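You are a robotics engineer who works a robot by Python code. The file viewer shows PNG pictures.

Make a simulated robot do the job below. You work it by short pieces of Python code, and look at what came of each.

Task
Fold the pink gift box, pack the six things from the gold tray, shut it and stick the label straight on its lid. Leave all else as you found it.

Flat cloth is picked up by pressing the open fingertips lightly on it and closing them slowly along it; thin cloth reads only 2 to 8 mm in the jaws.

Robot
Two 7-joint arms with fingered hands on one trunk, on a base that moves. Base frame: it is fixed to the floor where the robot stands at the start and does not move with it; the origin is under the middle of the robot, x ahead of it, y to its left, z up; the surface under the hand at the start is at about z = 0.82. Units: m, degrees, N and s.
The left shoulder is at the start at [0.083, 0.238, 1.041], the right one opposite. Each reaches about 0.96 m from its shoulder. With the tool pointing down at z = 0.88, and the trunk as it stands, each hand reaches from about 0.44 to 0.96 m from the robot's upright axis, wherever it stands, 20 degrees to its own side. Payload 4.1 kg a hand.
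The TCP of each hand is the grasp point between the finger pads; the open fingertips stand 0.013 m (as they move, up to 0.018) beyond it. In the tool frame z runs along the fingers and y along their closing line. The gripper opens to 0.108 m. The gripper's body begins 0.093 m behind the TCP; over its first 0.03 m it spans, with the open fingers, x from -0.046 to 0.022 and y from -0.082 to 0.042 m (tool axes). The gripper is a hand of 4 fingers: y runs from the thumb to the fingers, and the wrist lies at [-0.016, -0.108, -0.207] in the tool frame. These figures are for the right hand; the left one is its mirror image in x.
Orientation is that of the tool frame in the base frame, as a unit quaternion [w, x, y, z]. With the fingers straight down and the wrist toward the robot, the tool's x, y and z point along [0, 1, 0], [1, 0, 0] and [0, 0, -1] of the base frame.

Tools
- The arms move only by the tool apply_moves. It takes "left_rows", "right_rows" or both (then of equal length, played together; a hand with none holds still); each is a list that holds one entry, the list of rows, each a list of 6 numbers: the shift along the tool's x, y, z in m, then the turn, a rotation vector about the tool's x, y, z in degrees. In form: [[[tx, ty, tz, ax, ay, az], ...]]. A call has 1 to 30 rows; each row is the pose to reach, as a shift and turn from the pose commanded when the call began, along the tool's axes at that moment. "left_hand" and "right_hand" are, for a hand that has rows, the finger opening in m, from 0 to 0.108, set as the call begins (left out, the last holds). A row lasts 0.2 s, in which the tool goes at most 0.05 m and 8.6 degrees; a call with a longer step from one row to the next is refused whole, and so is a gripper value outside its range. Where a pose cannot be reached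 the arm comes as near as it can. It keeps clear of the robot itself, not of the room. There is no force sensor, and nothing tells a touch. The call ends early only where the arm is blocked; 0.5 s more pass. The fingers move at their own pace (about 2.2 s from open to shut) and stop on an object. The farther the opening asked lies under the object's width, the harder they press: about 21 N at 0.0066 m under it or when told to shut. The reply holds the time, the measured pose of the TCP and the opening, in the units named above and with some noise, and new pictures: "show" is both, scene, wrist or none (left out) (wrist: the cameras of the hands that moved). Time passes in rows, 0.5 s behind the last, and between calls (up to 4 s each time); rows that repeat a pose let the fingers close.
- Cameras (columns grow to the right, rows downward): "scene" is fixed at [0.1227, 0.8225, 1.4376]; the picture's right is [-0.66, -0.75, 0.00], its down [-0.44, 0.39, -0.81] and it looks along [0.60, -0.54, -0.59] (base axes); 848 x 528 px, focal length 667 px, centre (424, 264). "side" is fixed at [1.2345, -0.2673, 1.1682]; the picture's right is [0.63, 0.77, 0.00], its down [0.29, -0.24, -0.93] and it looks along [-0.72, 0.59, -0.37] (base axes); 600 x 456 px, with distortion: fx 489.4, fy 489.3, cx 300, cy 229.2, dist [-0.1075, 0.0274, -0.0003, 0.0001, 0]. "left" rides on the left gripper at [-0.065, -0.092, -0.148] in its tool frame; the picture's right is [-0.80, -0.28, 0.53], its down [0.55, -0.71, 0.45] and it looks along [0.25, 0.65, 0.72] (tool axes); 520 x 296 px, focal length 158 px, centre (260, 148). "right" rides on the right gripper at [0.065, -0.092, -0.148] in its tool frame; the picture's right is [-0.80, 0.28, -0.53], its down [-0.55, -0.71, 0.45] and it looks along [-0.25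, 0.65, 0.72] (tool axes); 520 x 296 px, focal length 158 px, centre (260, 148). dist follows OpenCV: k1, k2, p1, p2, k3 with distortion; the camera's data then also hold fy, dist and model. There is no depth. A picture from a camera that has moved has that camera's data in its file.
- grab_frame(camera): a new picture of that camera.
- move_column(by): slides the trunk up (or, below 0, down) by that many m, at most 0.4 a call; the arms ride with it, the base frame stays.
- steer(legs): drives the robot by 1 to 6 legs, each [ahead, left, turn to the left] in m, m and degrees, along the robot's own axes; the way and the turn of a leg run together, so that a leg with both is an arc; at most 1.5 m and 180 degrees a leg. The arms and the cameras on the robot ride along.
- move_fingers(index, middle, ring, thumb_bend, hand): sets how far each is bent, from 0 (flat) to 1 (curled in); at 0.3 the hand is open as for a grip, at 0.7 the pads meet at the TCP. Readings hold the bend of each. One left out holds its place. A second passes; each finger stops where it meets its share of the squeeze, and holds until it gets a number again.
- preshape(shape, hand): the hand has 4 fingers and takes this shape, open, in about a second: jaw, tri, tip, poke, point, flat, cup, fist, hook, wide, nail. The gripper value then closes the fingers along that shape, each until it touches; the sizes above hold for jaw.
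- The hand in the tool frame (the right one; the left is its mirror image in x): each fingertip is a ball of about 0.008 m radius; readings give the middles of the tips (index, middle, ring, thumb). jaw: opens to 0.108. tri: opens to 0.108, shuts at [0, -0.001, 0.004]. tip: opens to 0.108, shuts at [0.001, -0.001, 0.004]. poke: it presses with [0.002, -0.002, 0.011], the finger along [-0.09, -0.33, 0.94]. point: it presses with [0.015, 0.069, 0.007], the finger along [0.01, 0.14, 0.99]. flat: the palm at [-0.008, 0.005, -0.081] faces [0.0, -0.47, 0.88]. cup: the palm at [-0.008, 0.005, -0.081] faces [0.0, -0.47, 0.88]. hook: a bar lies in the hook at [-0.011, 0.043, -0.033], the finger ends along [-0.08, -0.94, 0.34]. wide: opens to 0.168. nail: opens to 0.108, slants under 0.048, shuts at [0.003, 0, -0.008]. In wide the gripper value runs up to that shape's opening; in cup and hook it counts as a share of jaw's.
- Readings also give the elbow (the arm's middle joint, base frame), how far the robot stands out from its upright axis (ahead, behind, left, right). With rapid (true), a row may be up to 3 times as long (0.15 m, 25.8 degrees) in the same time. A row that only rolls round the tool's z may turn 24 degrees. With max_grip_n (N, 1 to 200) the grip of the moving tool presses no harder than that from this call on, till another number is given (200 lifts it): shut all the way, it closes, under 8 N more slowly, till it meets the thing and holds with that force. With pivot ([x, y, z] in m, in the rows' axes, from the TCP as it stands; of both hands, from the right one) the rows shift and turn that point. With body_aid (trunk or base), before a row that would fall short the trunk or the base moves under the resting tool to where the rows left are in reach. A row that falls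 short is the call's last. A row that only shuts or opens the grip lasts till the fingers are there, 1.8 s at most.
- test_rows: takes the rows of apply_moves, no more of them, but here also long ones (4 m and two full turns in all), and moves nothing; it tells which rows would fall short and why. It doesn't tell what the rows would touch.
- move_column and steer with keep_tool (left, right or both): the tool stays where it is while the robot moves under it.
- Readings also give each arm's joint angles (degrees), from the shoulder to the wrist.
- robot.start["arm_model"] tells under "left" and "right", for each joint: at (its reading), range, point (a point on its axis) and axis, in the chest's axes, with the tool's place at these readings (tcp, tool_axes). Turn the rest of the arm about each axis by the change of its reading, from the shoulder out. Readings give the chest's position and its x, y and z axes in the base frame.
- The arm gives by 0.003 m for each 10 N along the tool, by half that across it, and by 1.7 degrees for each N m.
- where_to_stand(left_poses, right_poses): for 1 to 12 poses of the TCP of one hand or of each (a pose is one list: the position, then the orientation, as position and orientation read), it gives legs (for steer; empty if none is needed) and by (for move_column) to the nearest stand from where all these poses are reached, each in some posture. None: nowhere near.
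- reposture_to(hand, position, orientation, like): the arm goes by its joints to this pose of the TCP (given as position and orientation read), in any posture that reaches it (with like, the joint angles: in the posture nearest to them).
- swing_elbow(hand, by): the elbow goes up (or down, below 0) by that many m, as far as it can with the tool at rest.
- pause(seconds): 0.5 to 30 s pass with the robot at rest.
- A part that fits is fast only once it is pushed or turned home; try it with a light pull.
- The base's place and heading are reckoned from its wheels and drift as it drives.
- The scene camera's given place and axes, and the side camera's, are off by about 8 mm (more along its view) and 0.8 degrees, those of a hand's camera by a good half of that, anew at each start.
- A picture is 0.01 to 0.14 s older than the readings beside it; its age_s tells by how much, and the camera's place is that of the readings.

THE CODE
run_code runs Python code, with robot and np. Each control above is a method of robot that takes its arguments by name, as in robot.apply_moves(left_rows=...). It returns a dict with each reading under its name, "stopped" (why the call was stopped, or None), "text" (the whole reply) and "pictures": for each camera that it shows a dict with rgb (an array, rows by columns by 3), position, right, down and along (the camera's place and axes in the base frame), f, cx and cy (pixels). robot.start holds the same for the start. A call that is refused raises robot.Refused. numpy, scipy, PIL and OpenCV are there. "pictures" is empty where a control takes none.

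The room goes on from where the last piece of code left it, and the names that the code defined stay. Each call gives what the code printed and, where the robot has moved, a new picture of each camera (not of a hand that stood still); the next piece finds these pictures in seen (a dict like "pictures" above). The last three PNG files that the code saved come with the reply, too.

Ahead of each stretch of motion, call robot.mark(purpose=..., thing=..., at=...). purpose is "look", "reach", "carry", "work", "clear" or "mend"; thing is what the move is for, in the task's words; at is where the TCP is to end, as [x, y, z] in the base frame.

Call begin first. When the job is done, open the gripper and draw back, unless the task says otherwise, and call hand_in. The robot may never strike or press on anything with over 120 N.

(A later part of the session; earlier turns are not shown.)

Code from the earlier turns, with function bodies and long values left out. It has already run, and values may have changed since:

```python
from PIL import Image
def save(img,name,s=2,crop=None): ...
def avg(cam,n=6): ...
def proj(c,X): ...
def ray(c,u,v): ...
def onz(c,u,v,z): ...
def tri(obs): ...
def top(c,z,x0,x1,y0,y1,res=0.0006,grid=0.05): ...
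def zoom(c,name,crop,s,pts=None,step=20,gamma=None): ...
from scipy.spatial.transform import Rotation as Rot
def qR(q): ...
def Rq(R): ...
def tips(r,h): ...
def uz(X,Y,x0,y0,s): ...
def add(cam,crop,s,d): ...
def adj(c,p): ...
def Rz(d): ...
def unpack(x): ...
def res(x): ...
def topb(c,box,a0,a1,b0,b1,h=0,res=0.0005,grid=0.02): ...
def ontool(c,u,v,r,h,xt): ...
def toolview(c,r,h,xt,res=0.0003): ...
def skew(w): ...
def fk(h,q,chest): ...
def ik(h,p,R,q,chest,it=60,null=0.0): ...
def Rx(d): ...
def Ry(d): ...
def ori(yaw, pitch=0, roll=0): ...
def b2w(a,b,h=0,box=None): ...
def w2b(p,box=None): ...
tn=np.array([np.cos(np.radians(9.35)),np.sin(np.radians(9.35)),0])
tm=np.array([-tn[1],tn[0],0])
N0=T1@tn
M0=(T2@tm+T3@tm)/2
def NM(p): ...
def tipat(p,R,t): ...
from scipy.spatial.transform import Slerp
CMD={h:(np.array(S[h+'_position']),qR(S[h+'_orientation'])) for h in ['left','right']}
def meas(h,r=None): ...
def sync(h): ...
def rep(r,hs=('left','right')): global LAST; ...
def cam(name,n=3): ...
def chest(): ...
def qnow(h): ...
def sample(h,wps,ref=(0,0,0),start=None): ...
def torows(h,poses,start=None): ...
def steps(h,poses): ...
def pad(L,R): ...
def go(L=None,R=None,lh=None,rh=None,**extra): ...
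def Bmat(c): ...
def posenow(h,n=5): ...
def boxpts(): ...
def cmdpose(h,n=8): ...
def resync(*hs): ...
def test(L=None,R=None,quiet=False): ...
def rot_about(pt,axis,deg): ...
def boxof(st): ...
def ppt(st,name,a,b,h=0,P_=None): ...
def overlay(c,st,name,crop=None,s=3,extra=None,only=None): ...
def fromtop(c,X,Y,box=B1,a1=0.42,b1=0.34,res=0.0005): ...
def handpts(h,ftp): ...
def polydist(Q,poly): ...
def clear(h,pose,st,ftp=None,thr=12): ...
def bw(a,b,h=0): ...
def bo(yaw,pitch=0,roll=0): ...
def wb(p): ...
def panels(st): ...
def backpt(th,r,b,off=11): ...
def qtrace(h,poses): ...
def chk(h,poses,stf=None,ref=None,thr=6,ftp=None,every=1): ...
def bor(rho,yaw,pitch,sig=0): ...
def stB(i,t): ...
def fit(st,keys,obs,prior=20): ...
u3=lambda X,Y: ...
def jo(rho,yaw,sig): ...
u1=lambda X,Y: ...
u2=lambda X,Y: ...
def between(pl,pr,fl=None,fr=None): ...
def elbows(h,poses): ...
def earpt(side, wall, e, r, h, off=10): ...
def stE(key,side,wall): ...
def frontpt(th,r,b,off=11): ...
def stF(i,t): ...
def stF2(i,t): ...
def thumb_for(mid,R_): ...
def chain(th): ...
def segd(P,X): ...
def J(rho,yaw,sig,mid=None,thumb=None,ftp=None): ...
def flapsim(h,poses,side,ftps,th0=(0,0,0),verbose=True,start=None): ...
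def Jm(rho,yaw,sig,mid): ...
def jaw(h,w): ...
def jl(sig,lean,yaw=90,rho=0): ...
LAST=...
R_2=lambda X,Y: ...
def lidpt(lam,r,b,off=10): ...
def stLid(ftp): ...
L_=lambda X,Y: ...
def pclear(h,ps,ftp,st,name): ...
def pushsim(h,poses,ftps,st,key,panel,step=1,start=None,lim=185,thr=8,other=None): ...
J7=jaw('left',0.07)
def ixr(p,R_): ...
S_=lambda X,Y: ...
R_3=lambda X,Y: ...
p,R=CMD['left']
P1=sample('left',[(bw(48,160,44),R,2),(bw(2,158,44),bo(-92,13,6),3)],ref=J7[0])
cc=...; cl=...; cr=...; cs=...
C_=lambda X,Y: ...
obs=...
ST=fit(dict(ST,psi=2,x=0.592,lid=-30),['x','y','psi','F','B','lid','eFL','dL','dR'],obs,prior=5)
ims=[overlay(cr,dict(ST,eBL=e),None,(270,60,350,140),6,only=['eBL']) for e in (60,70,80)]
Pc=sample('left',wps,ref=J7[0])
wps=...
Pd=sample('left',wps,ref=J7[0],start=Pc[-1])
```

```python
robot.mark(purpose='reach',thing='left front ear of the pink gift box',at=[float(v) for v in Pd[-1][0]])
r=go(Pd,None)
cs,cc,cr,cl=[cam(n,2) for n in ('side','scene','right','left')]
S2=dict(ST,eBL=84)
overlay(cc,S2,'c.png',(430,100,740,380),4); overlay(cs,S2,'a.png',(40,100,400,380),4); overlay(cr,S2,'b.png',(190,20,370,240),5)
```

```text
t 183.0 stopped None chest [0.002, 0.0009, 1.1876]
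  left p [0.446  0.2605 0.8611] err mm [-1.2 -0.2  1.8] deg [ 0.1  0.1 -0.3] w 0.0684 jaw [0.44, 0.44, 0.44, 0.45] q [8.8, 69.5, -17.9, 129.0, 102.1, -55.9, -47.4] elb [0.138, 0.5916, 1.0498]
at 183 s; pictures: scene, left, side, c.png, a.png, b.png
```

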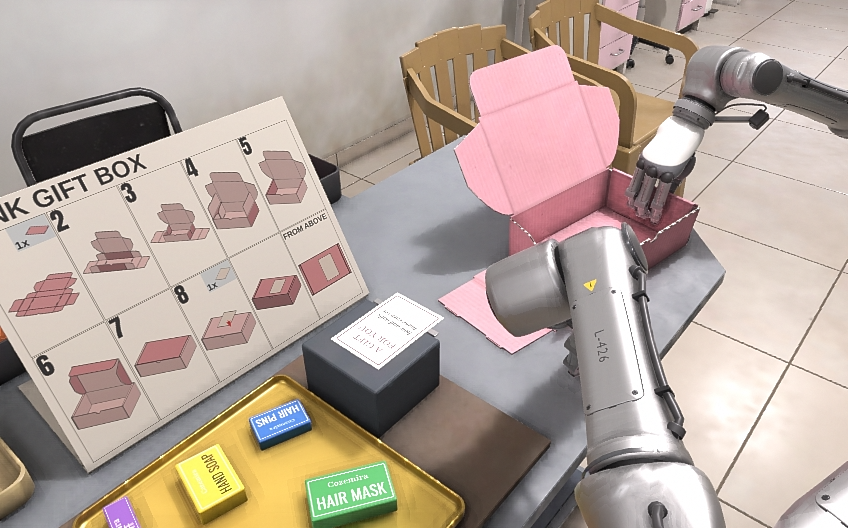

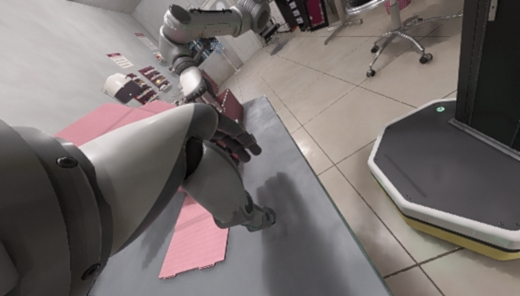

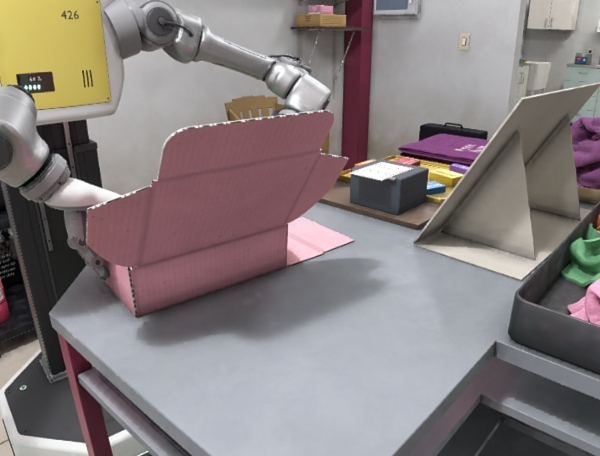

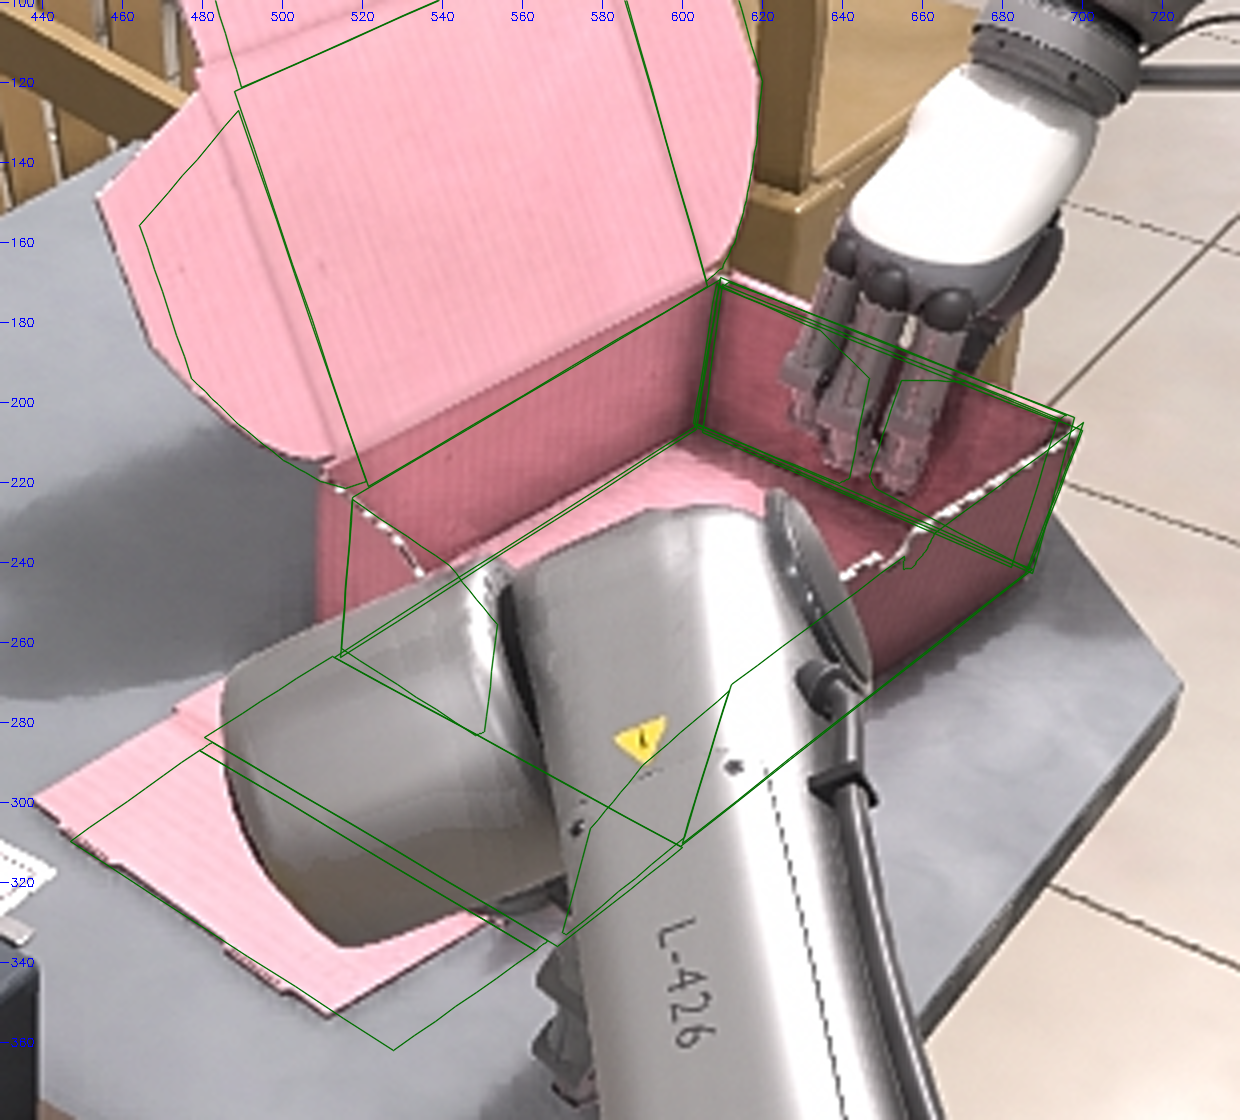

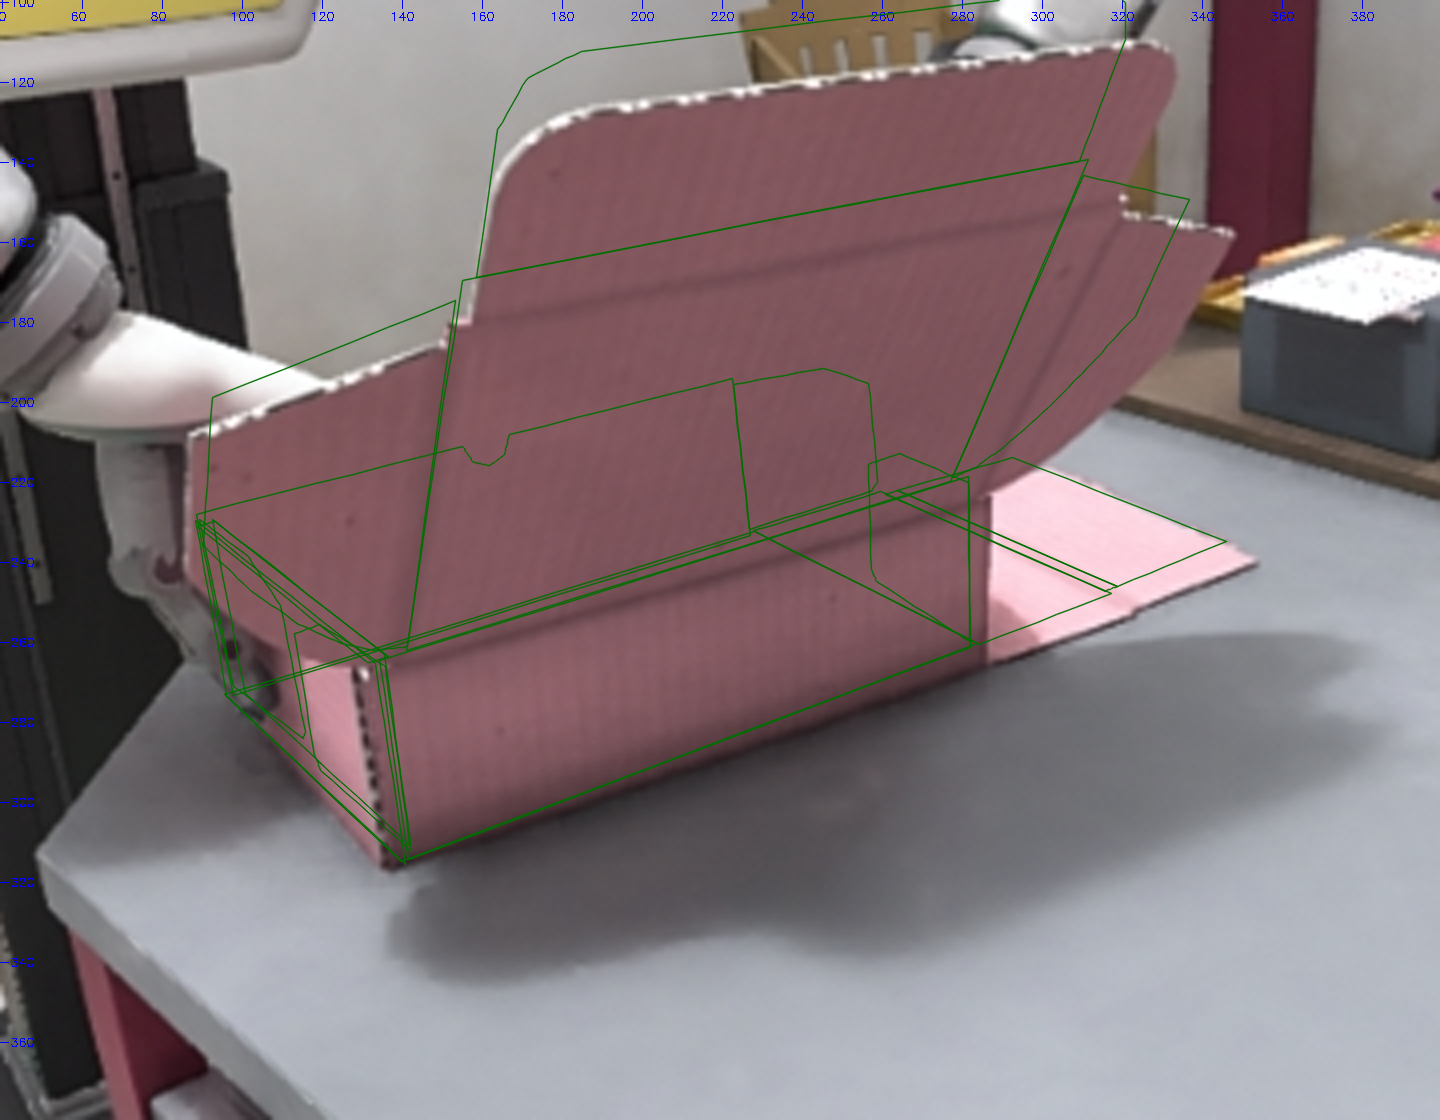

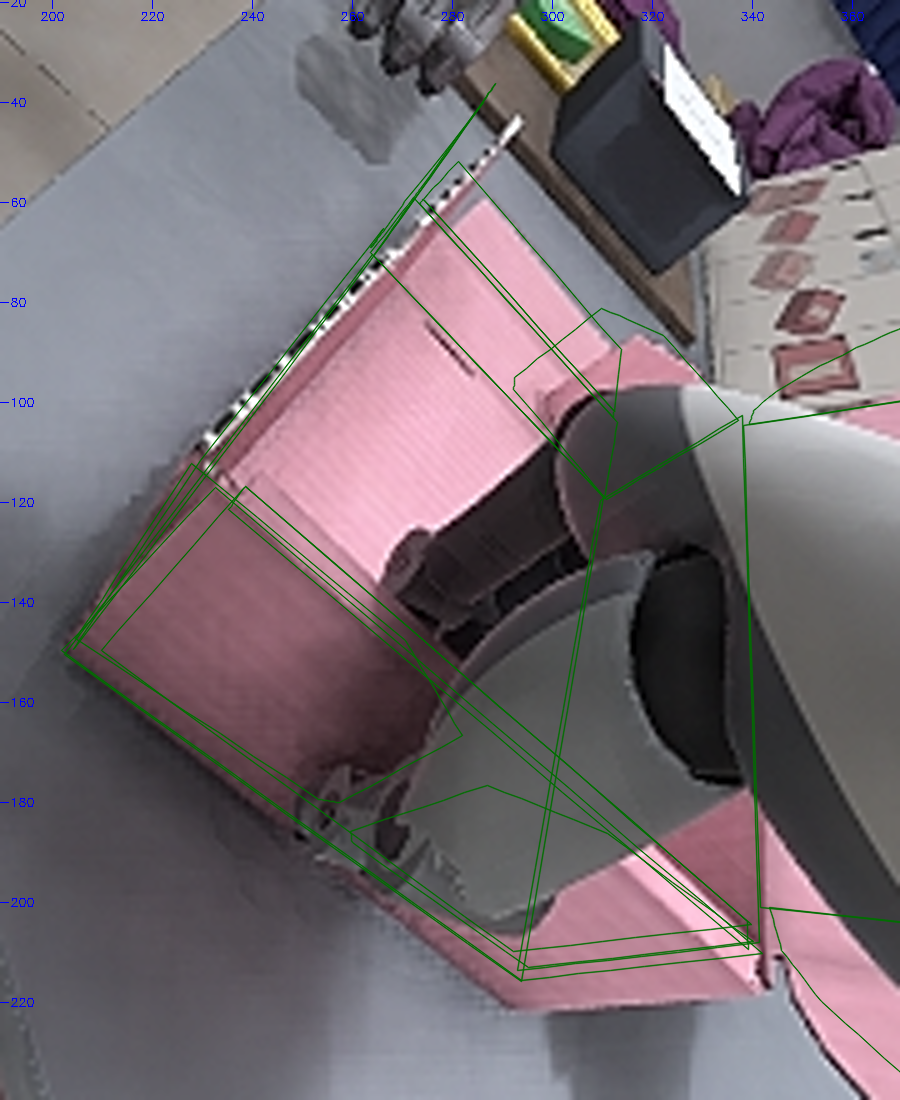

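```python
C_=lambda X,Y: uz(X,Y,430,100,4)
obs=[(cr,'base',-58.4,116.7,R_3(425,320)),(cr,'base',-25.9,116.7,R_3(475,376)),(cr,'iL',-73,274,R_3(484,198)),(cr,'oR',-80,-123,R_3(75,655),-3),(cr,'oR',80,-123,R_3(512,1008),-3),(cr,'eFL',-134,195,R_3(520,118),-1.5),(cr,'eBL',134,195,R_3(640,335)),
(cs,'iL',73,274,S_(1258,564)),(cs,'B',152,-120,S_(362,672),-3),(cs,'oR',80,-123,S_(385,870),-3),(cs,'dL',276.7,175.6,S_(1235,234),-3),(cs,'dR',276.7,-175.6,S_(191,436),-3),(cs,'lid',306,-112,S_(449,324),-3),(cs,'B',152,120,S_(990,497),-3),
(cc,'iL',73,274,C_(33,799)),(cc,'iL',-73,274,C_(328,1014)),(cc,'F',-152.6,10.5,C_(878,556),-1.5),(cc,'oL',80,196,C_(171,710)),(cc,'eBL',146.5,170,C_(402,543),-1.5)]
ST=fit(dict(ST,psi=-1,eBL=84),['x','y','psi','F','B','lid','eFL','eBL','dL','dR'],obs,prior=5)
wps=[(bw(-104,180,42),bo(-86,14,1),2),(bw(-58,162,43),bo(-88,14,0),2),(bw(-40,128,43),bo(-89,15,-2),2),(bw(-42,97,42),bo(-90,15,-4),2),(bw(-60,79,41),bo(-90,15,-5),3)]
Pe=sample('left',wps,ref=J7[0])
s=pushsim('left',Pe,J7,ST,'eFL','eFL',thr=10)
if test(Pe):
    robot.mark(purpose='work',thing='left front ear of the pink gift box',at=[float(v) for v in Pe[-1][0]])
    r=go(Pe[:6],None)
    cs,cc,cr,cl=[cam(n,2) for n in ('side','scene','right','left')]
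    S2=dict(ST,eFL=94)
    overlay(cl,S2,'c.png',None,3); overlay(cr,S2,'b.png',(190,20,370,240),5)
```

```text
{'x': 0.6003, 'y': 0.043, 'psi': -1.0811, 'F': 84.1596, 'B': 87.4982, 'lid': -29.8983, 'eFL': -2.4168, 'eBL': 78.67, 'dL': -0.8034, 'dR': 4.8411} res [ 0.8 -0.   0.6 -0.4  1.1 -0.5 -1.4 -1.   1.2  0.6 -1.5  1.5 -0.9 -0.4  0.2 -0.8  2.   0.2 -0.8  1.  -0.7  0.5 -0.3  0.1  0.4 -0.2  0.3 -0.3 -0.4
  0.4 -0.5  0.2  0.4 -0.7  1.  -1.1 -0.1  0. ]
0 eFL 2 [[-131, 178, 42], [-94, 183, 47], [-126, 263, 23]] ring/eFL 1 | [ 15  66 -20 121 105 -61 -52   0]
1 eFL 25 [[-104, 180, 42], [-68, 184, 47], [-97, 264, 23]] ring/eFL 0 | [ 21  63 -22 114 107 -66 -55   0]
2 eFL 47 [[-78, 174, 43], [-42, 177, 47], [-69, 258, 23]] middle/eFL 10, ring/eFL 1 | [ 25  60 -24 109 107 -68 -56   0]
3 eFL 63 [[-58, 162, 43], [-22, 164, 47], [-48, 246, 24]] middle/eFL 4, ring/eFL 0 | [ 29  58 -26 105 107 -70 -56   0]
4 eFL 78 [[-46, 146, 43], [-9, 148, 47], [-36, 229, 23]] index/eFL 8, middle/eFL 1, ring/eFL 2 | [ 32  55 -28 103 107 -71 -55   0]
5 eFL 94 [[-40, 128, 43], [-3, 130, 46], [-29, 211, 22]] index/eFL 1, middle/eFL 0, ring/eFL 6, ring/eBL 2 | [ 34  53 -29 101 106 -71 -54   0]
6 eFL 116 [[-40, 111, 43], [-4, 112, 45], [-30, 194, 21]] index/eFL 1, middle/eFL 7 | [ 35  52 -31 102 105 -71 -52   0]
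7 eFL 132 [[-42, 97, 42], [-5, 98, 44], [-31, 180, 21]] index/eFL 1 | [ 36  50 -32 102 105 -71 -51   0]
8 eFL 142 [[-46, 88, 42], [-9, 90, 43], [-34, 171, 20]] index/eFL 0 | [ 36  50 -32 103 104 -71 -50   0]
9 eFL 153 [[-52, 82, 41], [-15, 83, 43], [-41, 165, 20]] index/eFL 1 | [ 36  50 -33 104 104 -70 -48   0]
10 eFL 163 [[-60, 79, 41], [-23, 80, 42], [-49, 162, 19]] index/eFL 0 | [ 35  50 -33 106 103 -70 -47   0]
left 11 [0.031 2.315]
every row is in reach
t 184.7 stopped None chest [0.0044, 0.0002, 1.1875]
  left p [0.5715 0.2151 0.8611] err mm [0.4 1.1 2.2] deg [ 0.2  0.1 -0.1] w 0.0684 jaw [0.44, 0.45, 0.44, 0.45] q [33.3, 53.4, -28.4, 103.1, 105.7, -71.6, -53.3] elb [0.2781, 0.516, 1.0172]
at 185 s; pictures: scene, left, side, c.png, b.png
```

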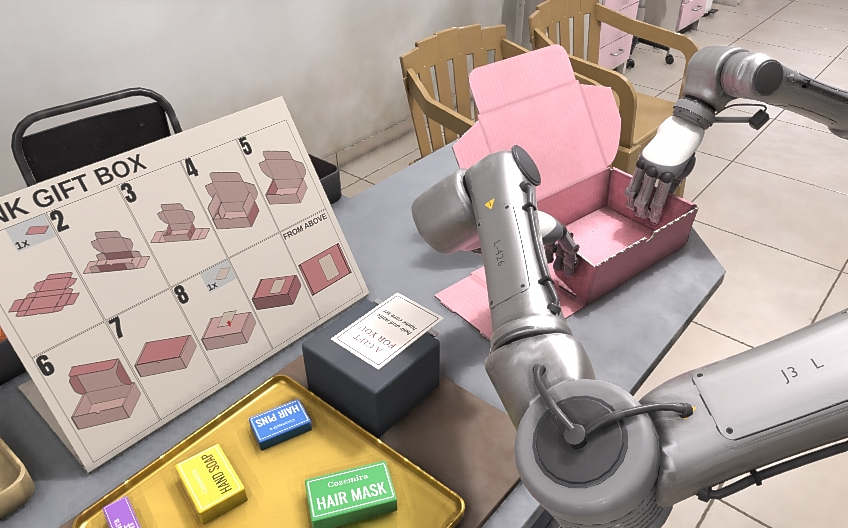

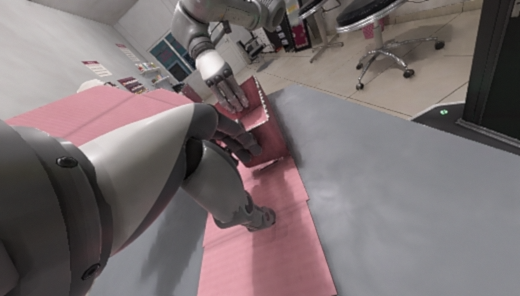

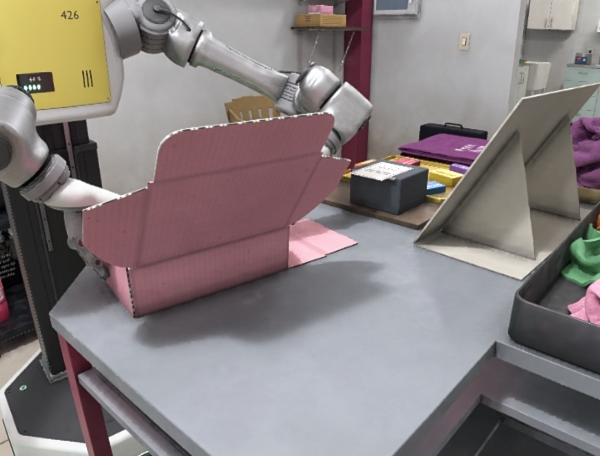

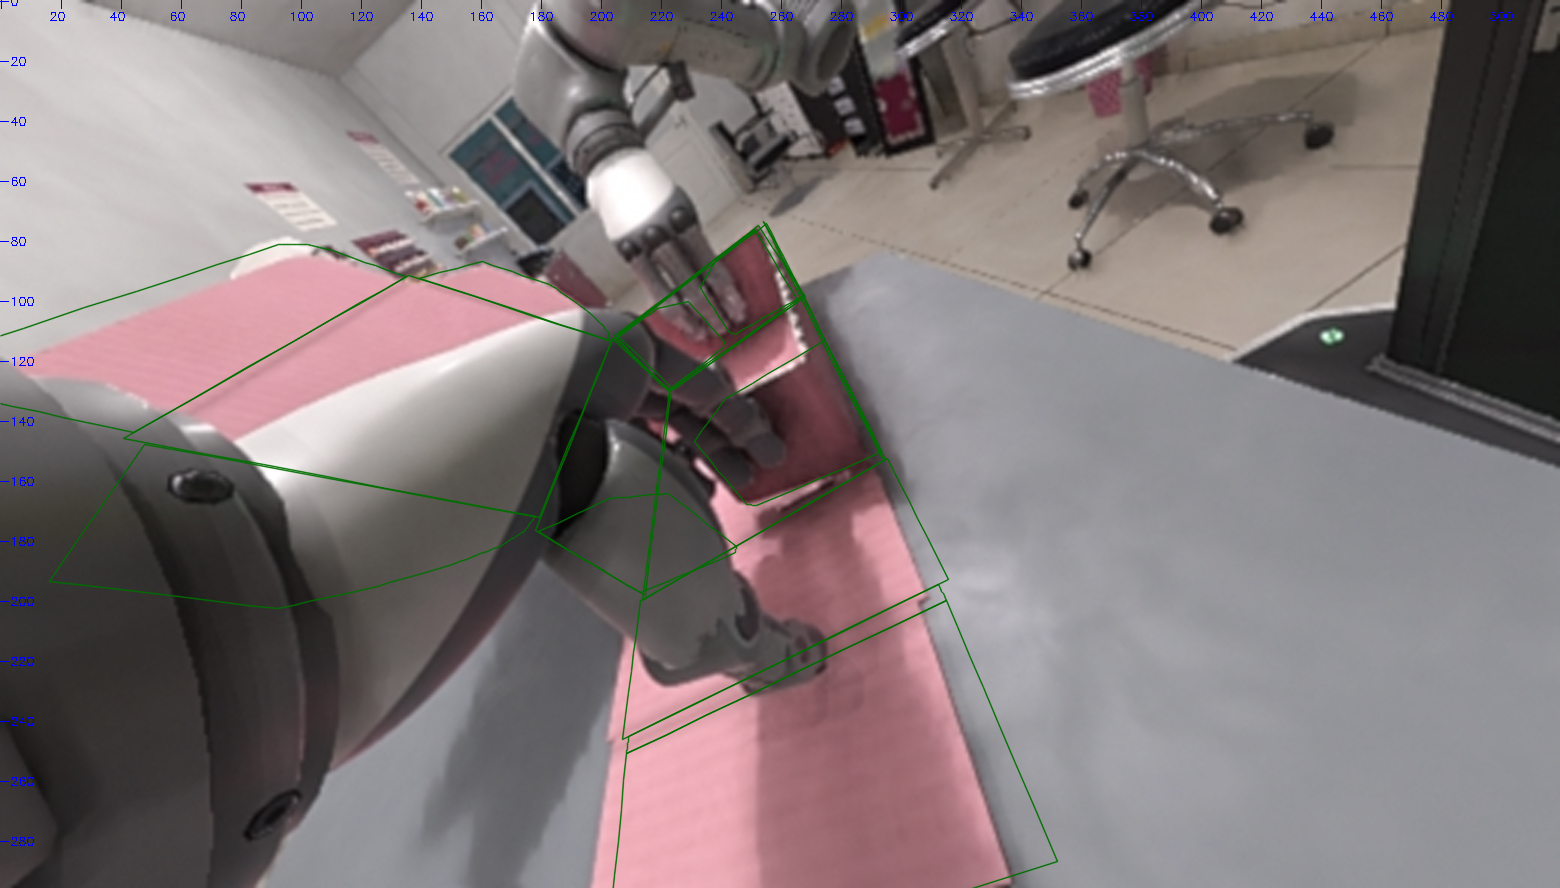

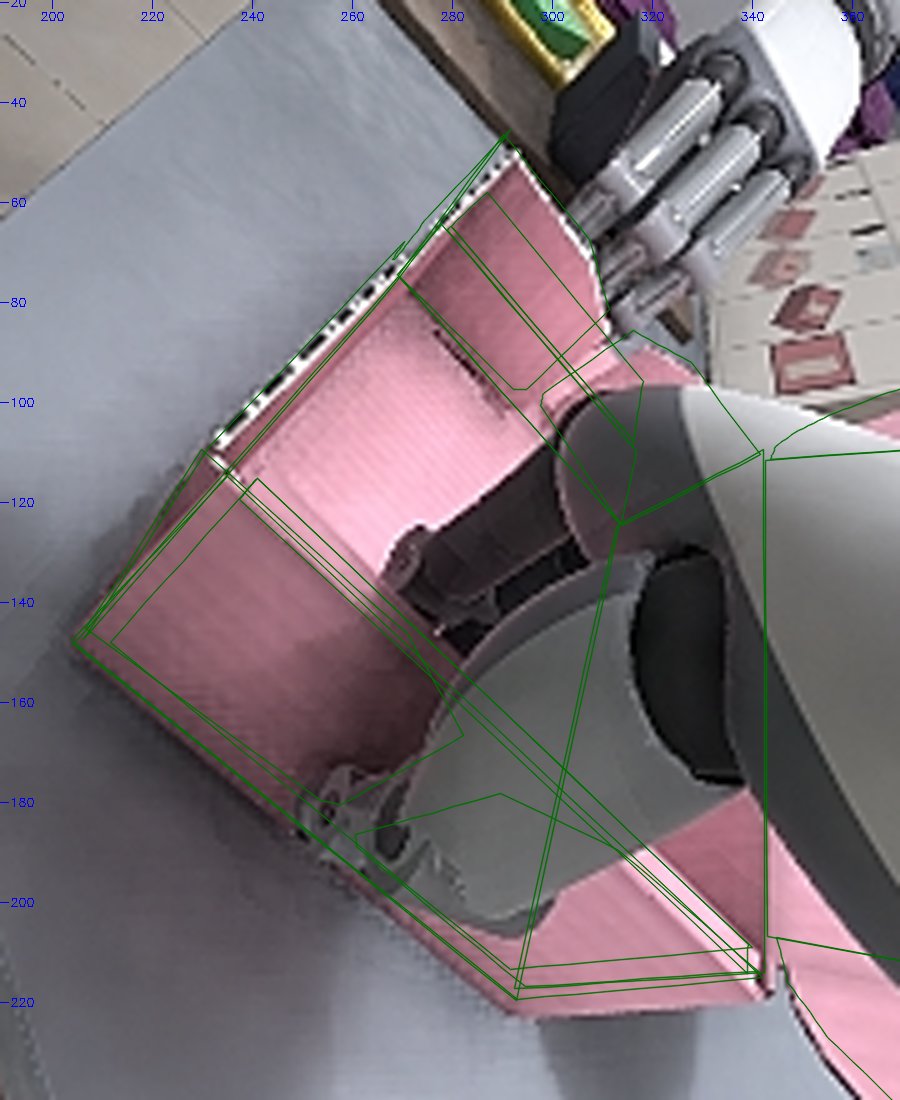

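```python
wps=[(bw(-36,98,42),bo(-90,15,-4),2),(bw(-48,82,41),bo(-90,15,-5),2),(bw(-66,78,41),bo(-90,15,-5),2)]
Pe=sample('left',wps,ref=J7[0])
if test(Pe):
    r=go(Pe,None)
    cs,cc,cr,cl=[cam(n,2) for n in ('side','scene','right','left')]
    S2=dict(ST,eFL=150)
    overlay(cl,S2,'c.png',None,3); overlay(cr,S2,'b.png',(190,20,370,240),5)
```

```text
left 6 [0.017 1.118]
every row is in reach
t 186.4 stopped None chest [0.0038, 0.0005, 1.1868]
  left p [0.5451 0.1632 0.8558] err mm [ 0.6 -1.1 -0.7] deg [-0.2 -0.2  0.1] w 0.0692 jaw [0.44, 0.44, 0.44, 0.45] q [33.6, 51.2, -32.1, 108.5, 102.8, -68.7, -46.0] elb [0.2857, 0.508, 1.004]
at 186 s; pictures: scene, left, side, c.png, b.png
```

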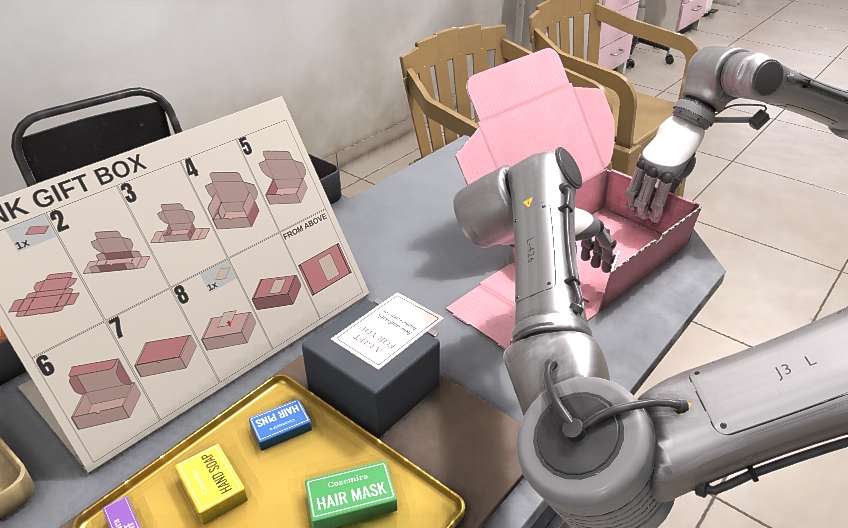

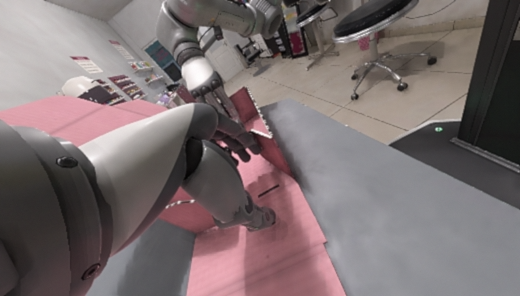

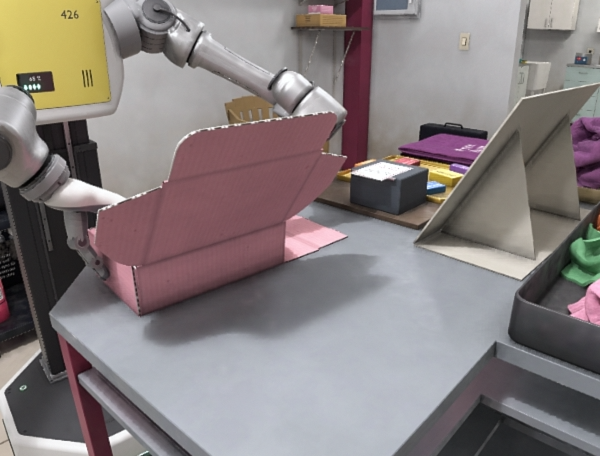

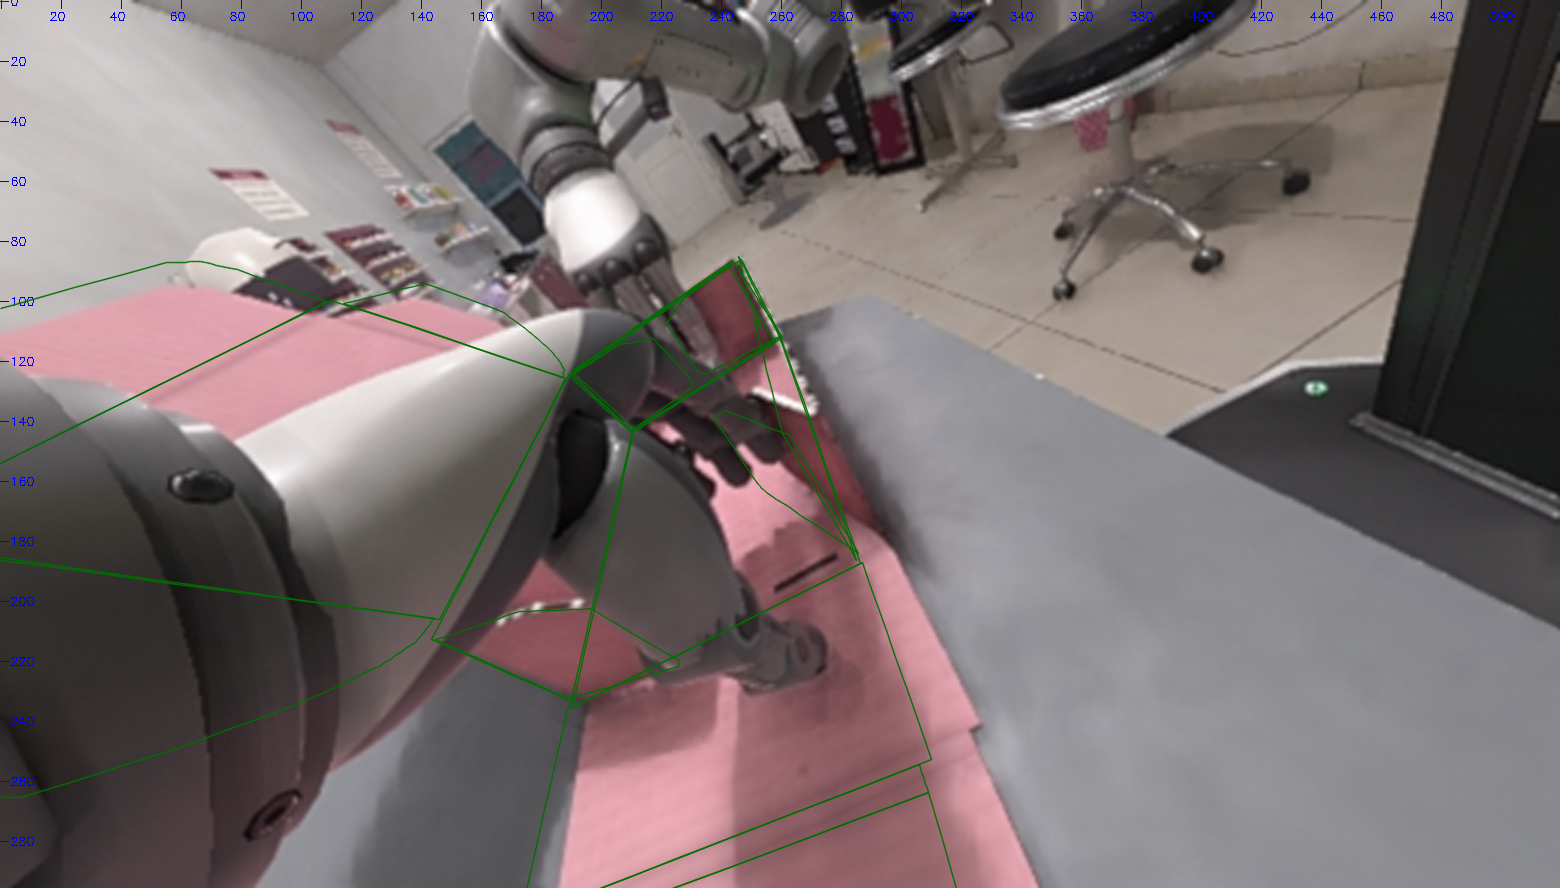

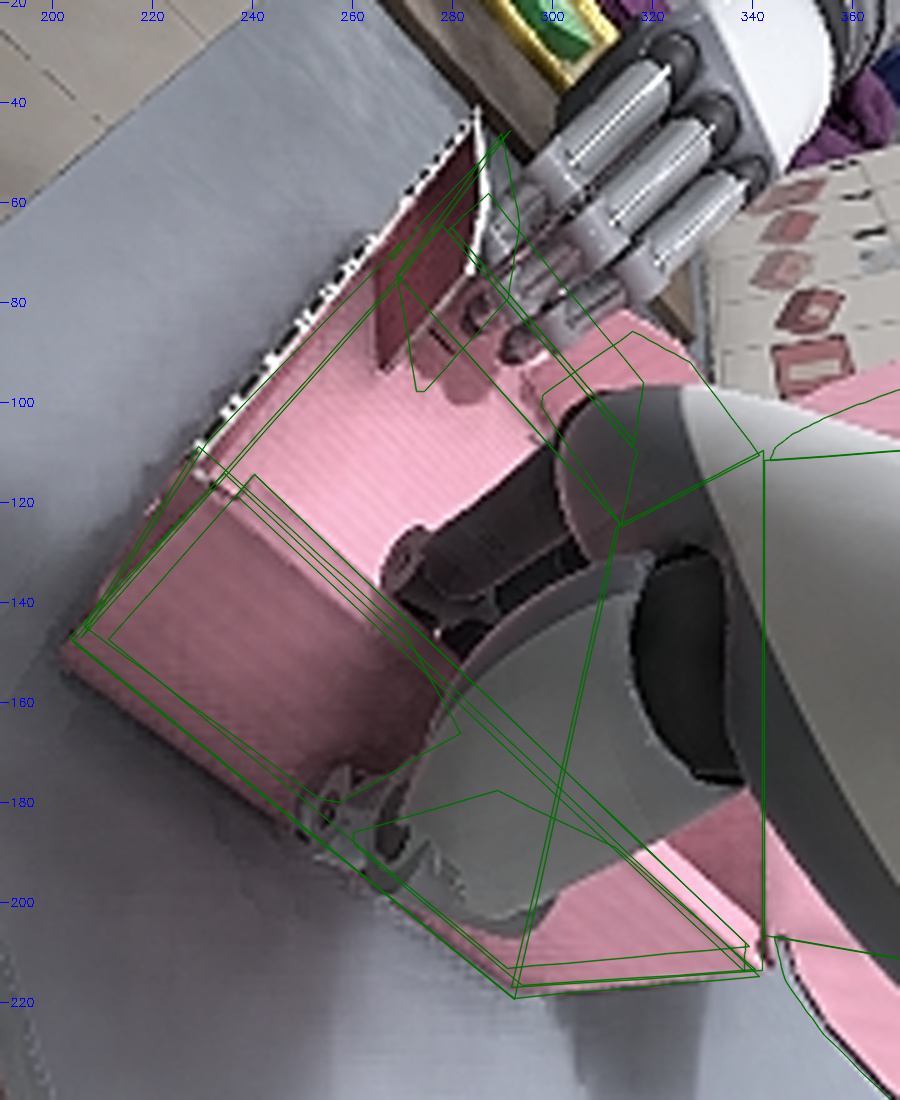

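```python
ST.update(psi=2,x=0.593,eFL=80)
Mb=np.diag([1,-1,1.]); Mt=np.diag([-1,1,1.])
def joL(rho,yaw,sig,lean=0,psi=None):
    psi=ST['psi'] if psi is None else psi
    return Rz(psi)@Ry(-lean)@Mb@(Rz(yaw-90)@Rx(-sig)@Ry(-rho)@ori(90,90))@Mt
J5L=jaw('left',0.05); thL=J5L[3]; mfL=J5L[1]
print(NM(bw(0,0)),NM(CMD['right'][0]),N0,M0,tn,tm)
def leftpath(st):
    B=lambda *p:b2w(*p,box=boxof(st)); ps=st['psi']
    def Jm(rho,yaw,sig,mid=None,thumb=None,lean=0):
        R_=joL(rho,yaw,sig,lean,ps); return (B(*mid)-R_@mfL if thumb is None else B(*thumb)-R_@thL),R_
    return [Jm(-25,65,5,mid=(-42,300,-28)),Jm(-25,65,5,mid=(-42,256,-30)),Jm(-22,68,9,mid=(-38,243,20)),Jm(-15,74,14,mid=(-28,216,68)),Jm(-7,81,16,mid=(-15,178,103)),Jm(0,87,18,thumb=(-12,145,48)),Jm(0,89,32,thumb=(-10,138,50)),Jm(0,90,60,thumb=(-10,137,50)),Jm(0,90,88,thumb=(-10,135,36)),Jm(0,90,90,thumb=(-10,150,28))]
def trace(h,poses,ch,q=None,n=4):
    q=qnow(h) if q is None else q; prev=CMD[h]; out=[]
    for ps in poses:
        sl=Slerp([0,1],Rot.from_matrix([prev[1],ps[1]]))
        for u in np.linspace(1/n,1,n): q,e,mg=ik(h,prev[0]*(1-u)+ps[0]*u,sl(u).as_matrix(),q,ch,it=25,null=0.05)
        out.append(np.r_[q,e*1000,mg]); prev=ps
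    return np.array(out)
relR=(Rz(-ST['psi'])@(CMD['right'][0]-bw(0,0)),Rz(-ST['psi']-2)@CMD['right'][1])
def boxat(psi,N,M):
    xy=np.linalg.solve(np.array([tn[:2],tm[:2]]),[N/1000+N0,M/1000+M0]); return dict(ST,x=xy[0],y=xy[1],psi=psi)
for psi,N,M in ((28,85,200),(34,105,190),(34,105,150)):
    st=boxat(psi,N,M); LP=leftpath(st); Rp_=(b2w(0,0,0,boxof(st))+Rz(psi)@relR[0],Rz(psi+2)@relR[1])
    print('==',psi,N,M,np.round([st['x'],st['y']],3),'ringN',[int(NM(p+R_@J5L[2])[0]) for p,R_ in LP[:3]],'thumbN',[int(NM(p+R_@thL)[0]) for p,R_ in LP[:5]],'corners',[np.round(NM(b2w(a,b,0,boxof(st)))).astype(int).tolist() for a,b in ((-79,-123),(79,-123),(-79,123),(79,123))])
    for dx,dz in ((0,0),(0,0.08),(-0.08,0),(-0.08,0.04)):
        ch=chest()+np.array([dx,0,dz]); T=trace('left',[(bw(-60,250,90),CMD['left'][1])]+LP,ch); Tr=trace('right',[Rp_],ch,n=8)
        print(dx,dz,'q4',np.round(T[1:,3]).astype(int),'err',np.round(T[1:,7].max()),'mg',np.round(T[1:,8]).astype(int),'R',np.round(Tr[-1]).astype(int))
```

```text
[167.5332 210.9836] [138.7253  92.6751] 0.4245743392402524 -0.2648968181064376 [0.9867 0.1625 0.    ] [-0.1625  0.9867  0.    ]
== 28 85 200 [0.513 0.019] ringN [-42, -28, -19] thumbN [-80, -66, -59, -39, -8] corners [[49, 58], [199, 109], [-29, 291], [121, 342]]
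0 0 q4 [105 106 119 129 131 128 135 142 140 140] err 0.0 mg [18 13 17 15 13 16  9  2  4  4] R [ 52  45 -51 105  98 -75 -62   0  39]
0 0.08 q4 [ 85  87 102 114 117 114 123 134 132 132] err 0.0 mg [19 13 15 21 27 30 21 10 12 12] R [ 46  40 -53  99  92 -72 -68   0  43]
-0.08 0 q4 [102 103 115 123 123 118 124 130 126 127] err 0.0 mg [19 14 18 21 21 26 20 14 18 17] R [ 58  38 -51  85 100 -79 -72   0  36]
-0.08 0.04 q4 [ 93  93 107 116 117 111 119 126 123 124] err 0.0 mg [19 13 17 24 27 32 25 18 21 20] R [ 55  35 -51  82  98 -78 -76   0  37]
== 34 105 190 [0.535 0.012] ringN [-51, -33, -23] thumbN [-85, -67, -60, -39, -6] corners [[84, 45], [228, 111], [-18, 269], [126, 335]]
0 0 q4 [107 107 120 131 134 130 137 143 138 139] err 0.0 mg [13 10 14 13 10 14  7  1  6  5] R [ 56  41 -52  95 102 -79 -72   0  36]
0 0.08 q4 [ 87  88 103 116 120 117 126 134 130 131] err 0.0 mg [14  9 12 19 24 27 18 10 14 13] R [ 51  37 -54  88  97 -77 -79   0  38]
-0.08 0 q4 [104 104 117 126 126 120 126 130 125 126] err 0.0 mg [14 10 16 18 18 24 18 14 19 18] R [ 63  33 -52  71 103 -85 -84   0  30]
-0.08 0.04 q4 [ 95  95 108 119 120 114 121 127 122 122] err 0.0 mg [14 10 14 22 24 30 23 17 22 22] R [ 61  30 -52  68 101 -84 -88   0  31]
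== 34 105 150 [ 0.541 -0.027] ringN [-51, -33, -23] thumbN [-85, -67, -60, -39, -6] corners [[84, 5], [228, 71], [-18, 229], [126, 295]]
0 0 q4 [107 107 120 132 135 131 137 141 136 137] err 0.0 mg [12  9 14 12  9 13  7  3  8  7] R [ 55  45 -51  94 104 -81 -76   0  34]
0 0.08 q4 [ 88  88 103 116 120 117 126 132 127 128] err 0.0 mg [12  8 11 19 24 27 18 12 17 16] R [ 50  40 -53  87  99 -79 -83   0  36]
-0.08 0 q4 [105 103 117 126 127 121 126 129 122 124] err 0.0 mg [12  9 15 18 17 23 18 15 22 20] R [ 63  36 -51  69 105 -87 -88   0  28]
-0.08 0.04 q4 [ 96  94 108 119 120 114 121 125 119 120] err 0.0 mg [12  9 13 22 24 30 23 19 25 24] R [ 60  33 -51  66 102 -86 -92   0  29]
at 186 s; pictures: none, as the robot has not moved
```

```python
wps=[(bw(-36,105,43),bo(-90,15,-3),2),(bw(-36,172,50),bo(-86,18,0),3)]
P1=sample('left',wps,ref=J7[0])
if test(P1):
    robot.mark(purpose='clear',thing='left front ear of the pink gift box',at=[float(v) for v in P1[-1][0]+[0,0,0.06]])
    r=go(P1,None)
    r=robot.move_column(by=0.06,keep_tool='right'); print(r['stopped']); LAST=r; resync(); rep(r)
    cs,cc,cr,cl=[cam(n,2) for n in ('side','scene','right','left')]
    overlay(cl,ST,'c.png',None,3); overlay(cr,ST,'b.png',(190,20,370,240),5)
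```

```text
left 5 [0.027 1.961]
every row is in reach
t 187.9 stopped None chest [0.0034, 0.001, 1.1868]
  left p [0.5572 0.2551 0.8636] err mm [ 2.1 -1.  -0.4] deg [-0.2  0.1  0.1] w 0.0688 jaw [0.44, 0.44, 0.44, 0.45] q [25.2, 58.6, -22.2, 106.8, 108.3, -66.3, -54.8] elb [0.2313, 0.543, 1.0217]
None
resync left [ 1.3 -0.2 60.6] [ 0.03 -0.01 -0.02]
resync right [-0.1 -0.3  0.6] [-0.03  0.   -0.  ]
t 189.6 stopped None chest [0.0032, 0.0009, 1.2464]
  left p [0.5572 0.2554 0.9238] err mm [ 0.8 -0.5 -0.9] deg [-0.3  0.3  0.1] w 0.0688 jaw [0.44, 0.44, 0.44, 0.45] q [25.7, 59.1, -22.9, 106.8, 108.8, -65.9, -54.8] elb [0.2322, 0.5478, 1.0819]
  right p [ 0.5846 -0.0775  0.8523] err mm [0.9 1.2 1.8] deg [0.  0.  0.1] w 0.0105 jaw [0.68, 0.68, 0.68, 0.66] q [37.4, 34.6, -41.1, 105.5, 71.1, -72.9, -40.2] elb [0.3286, -0.4111, 1.0118]
at 190 s; pictures: scene, left, side, c.png, b.png
```

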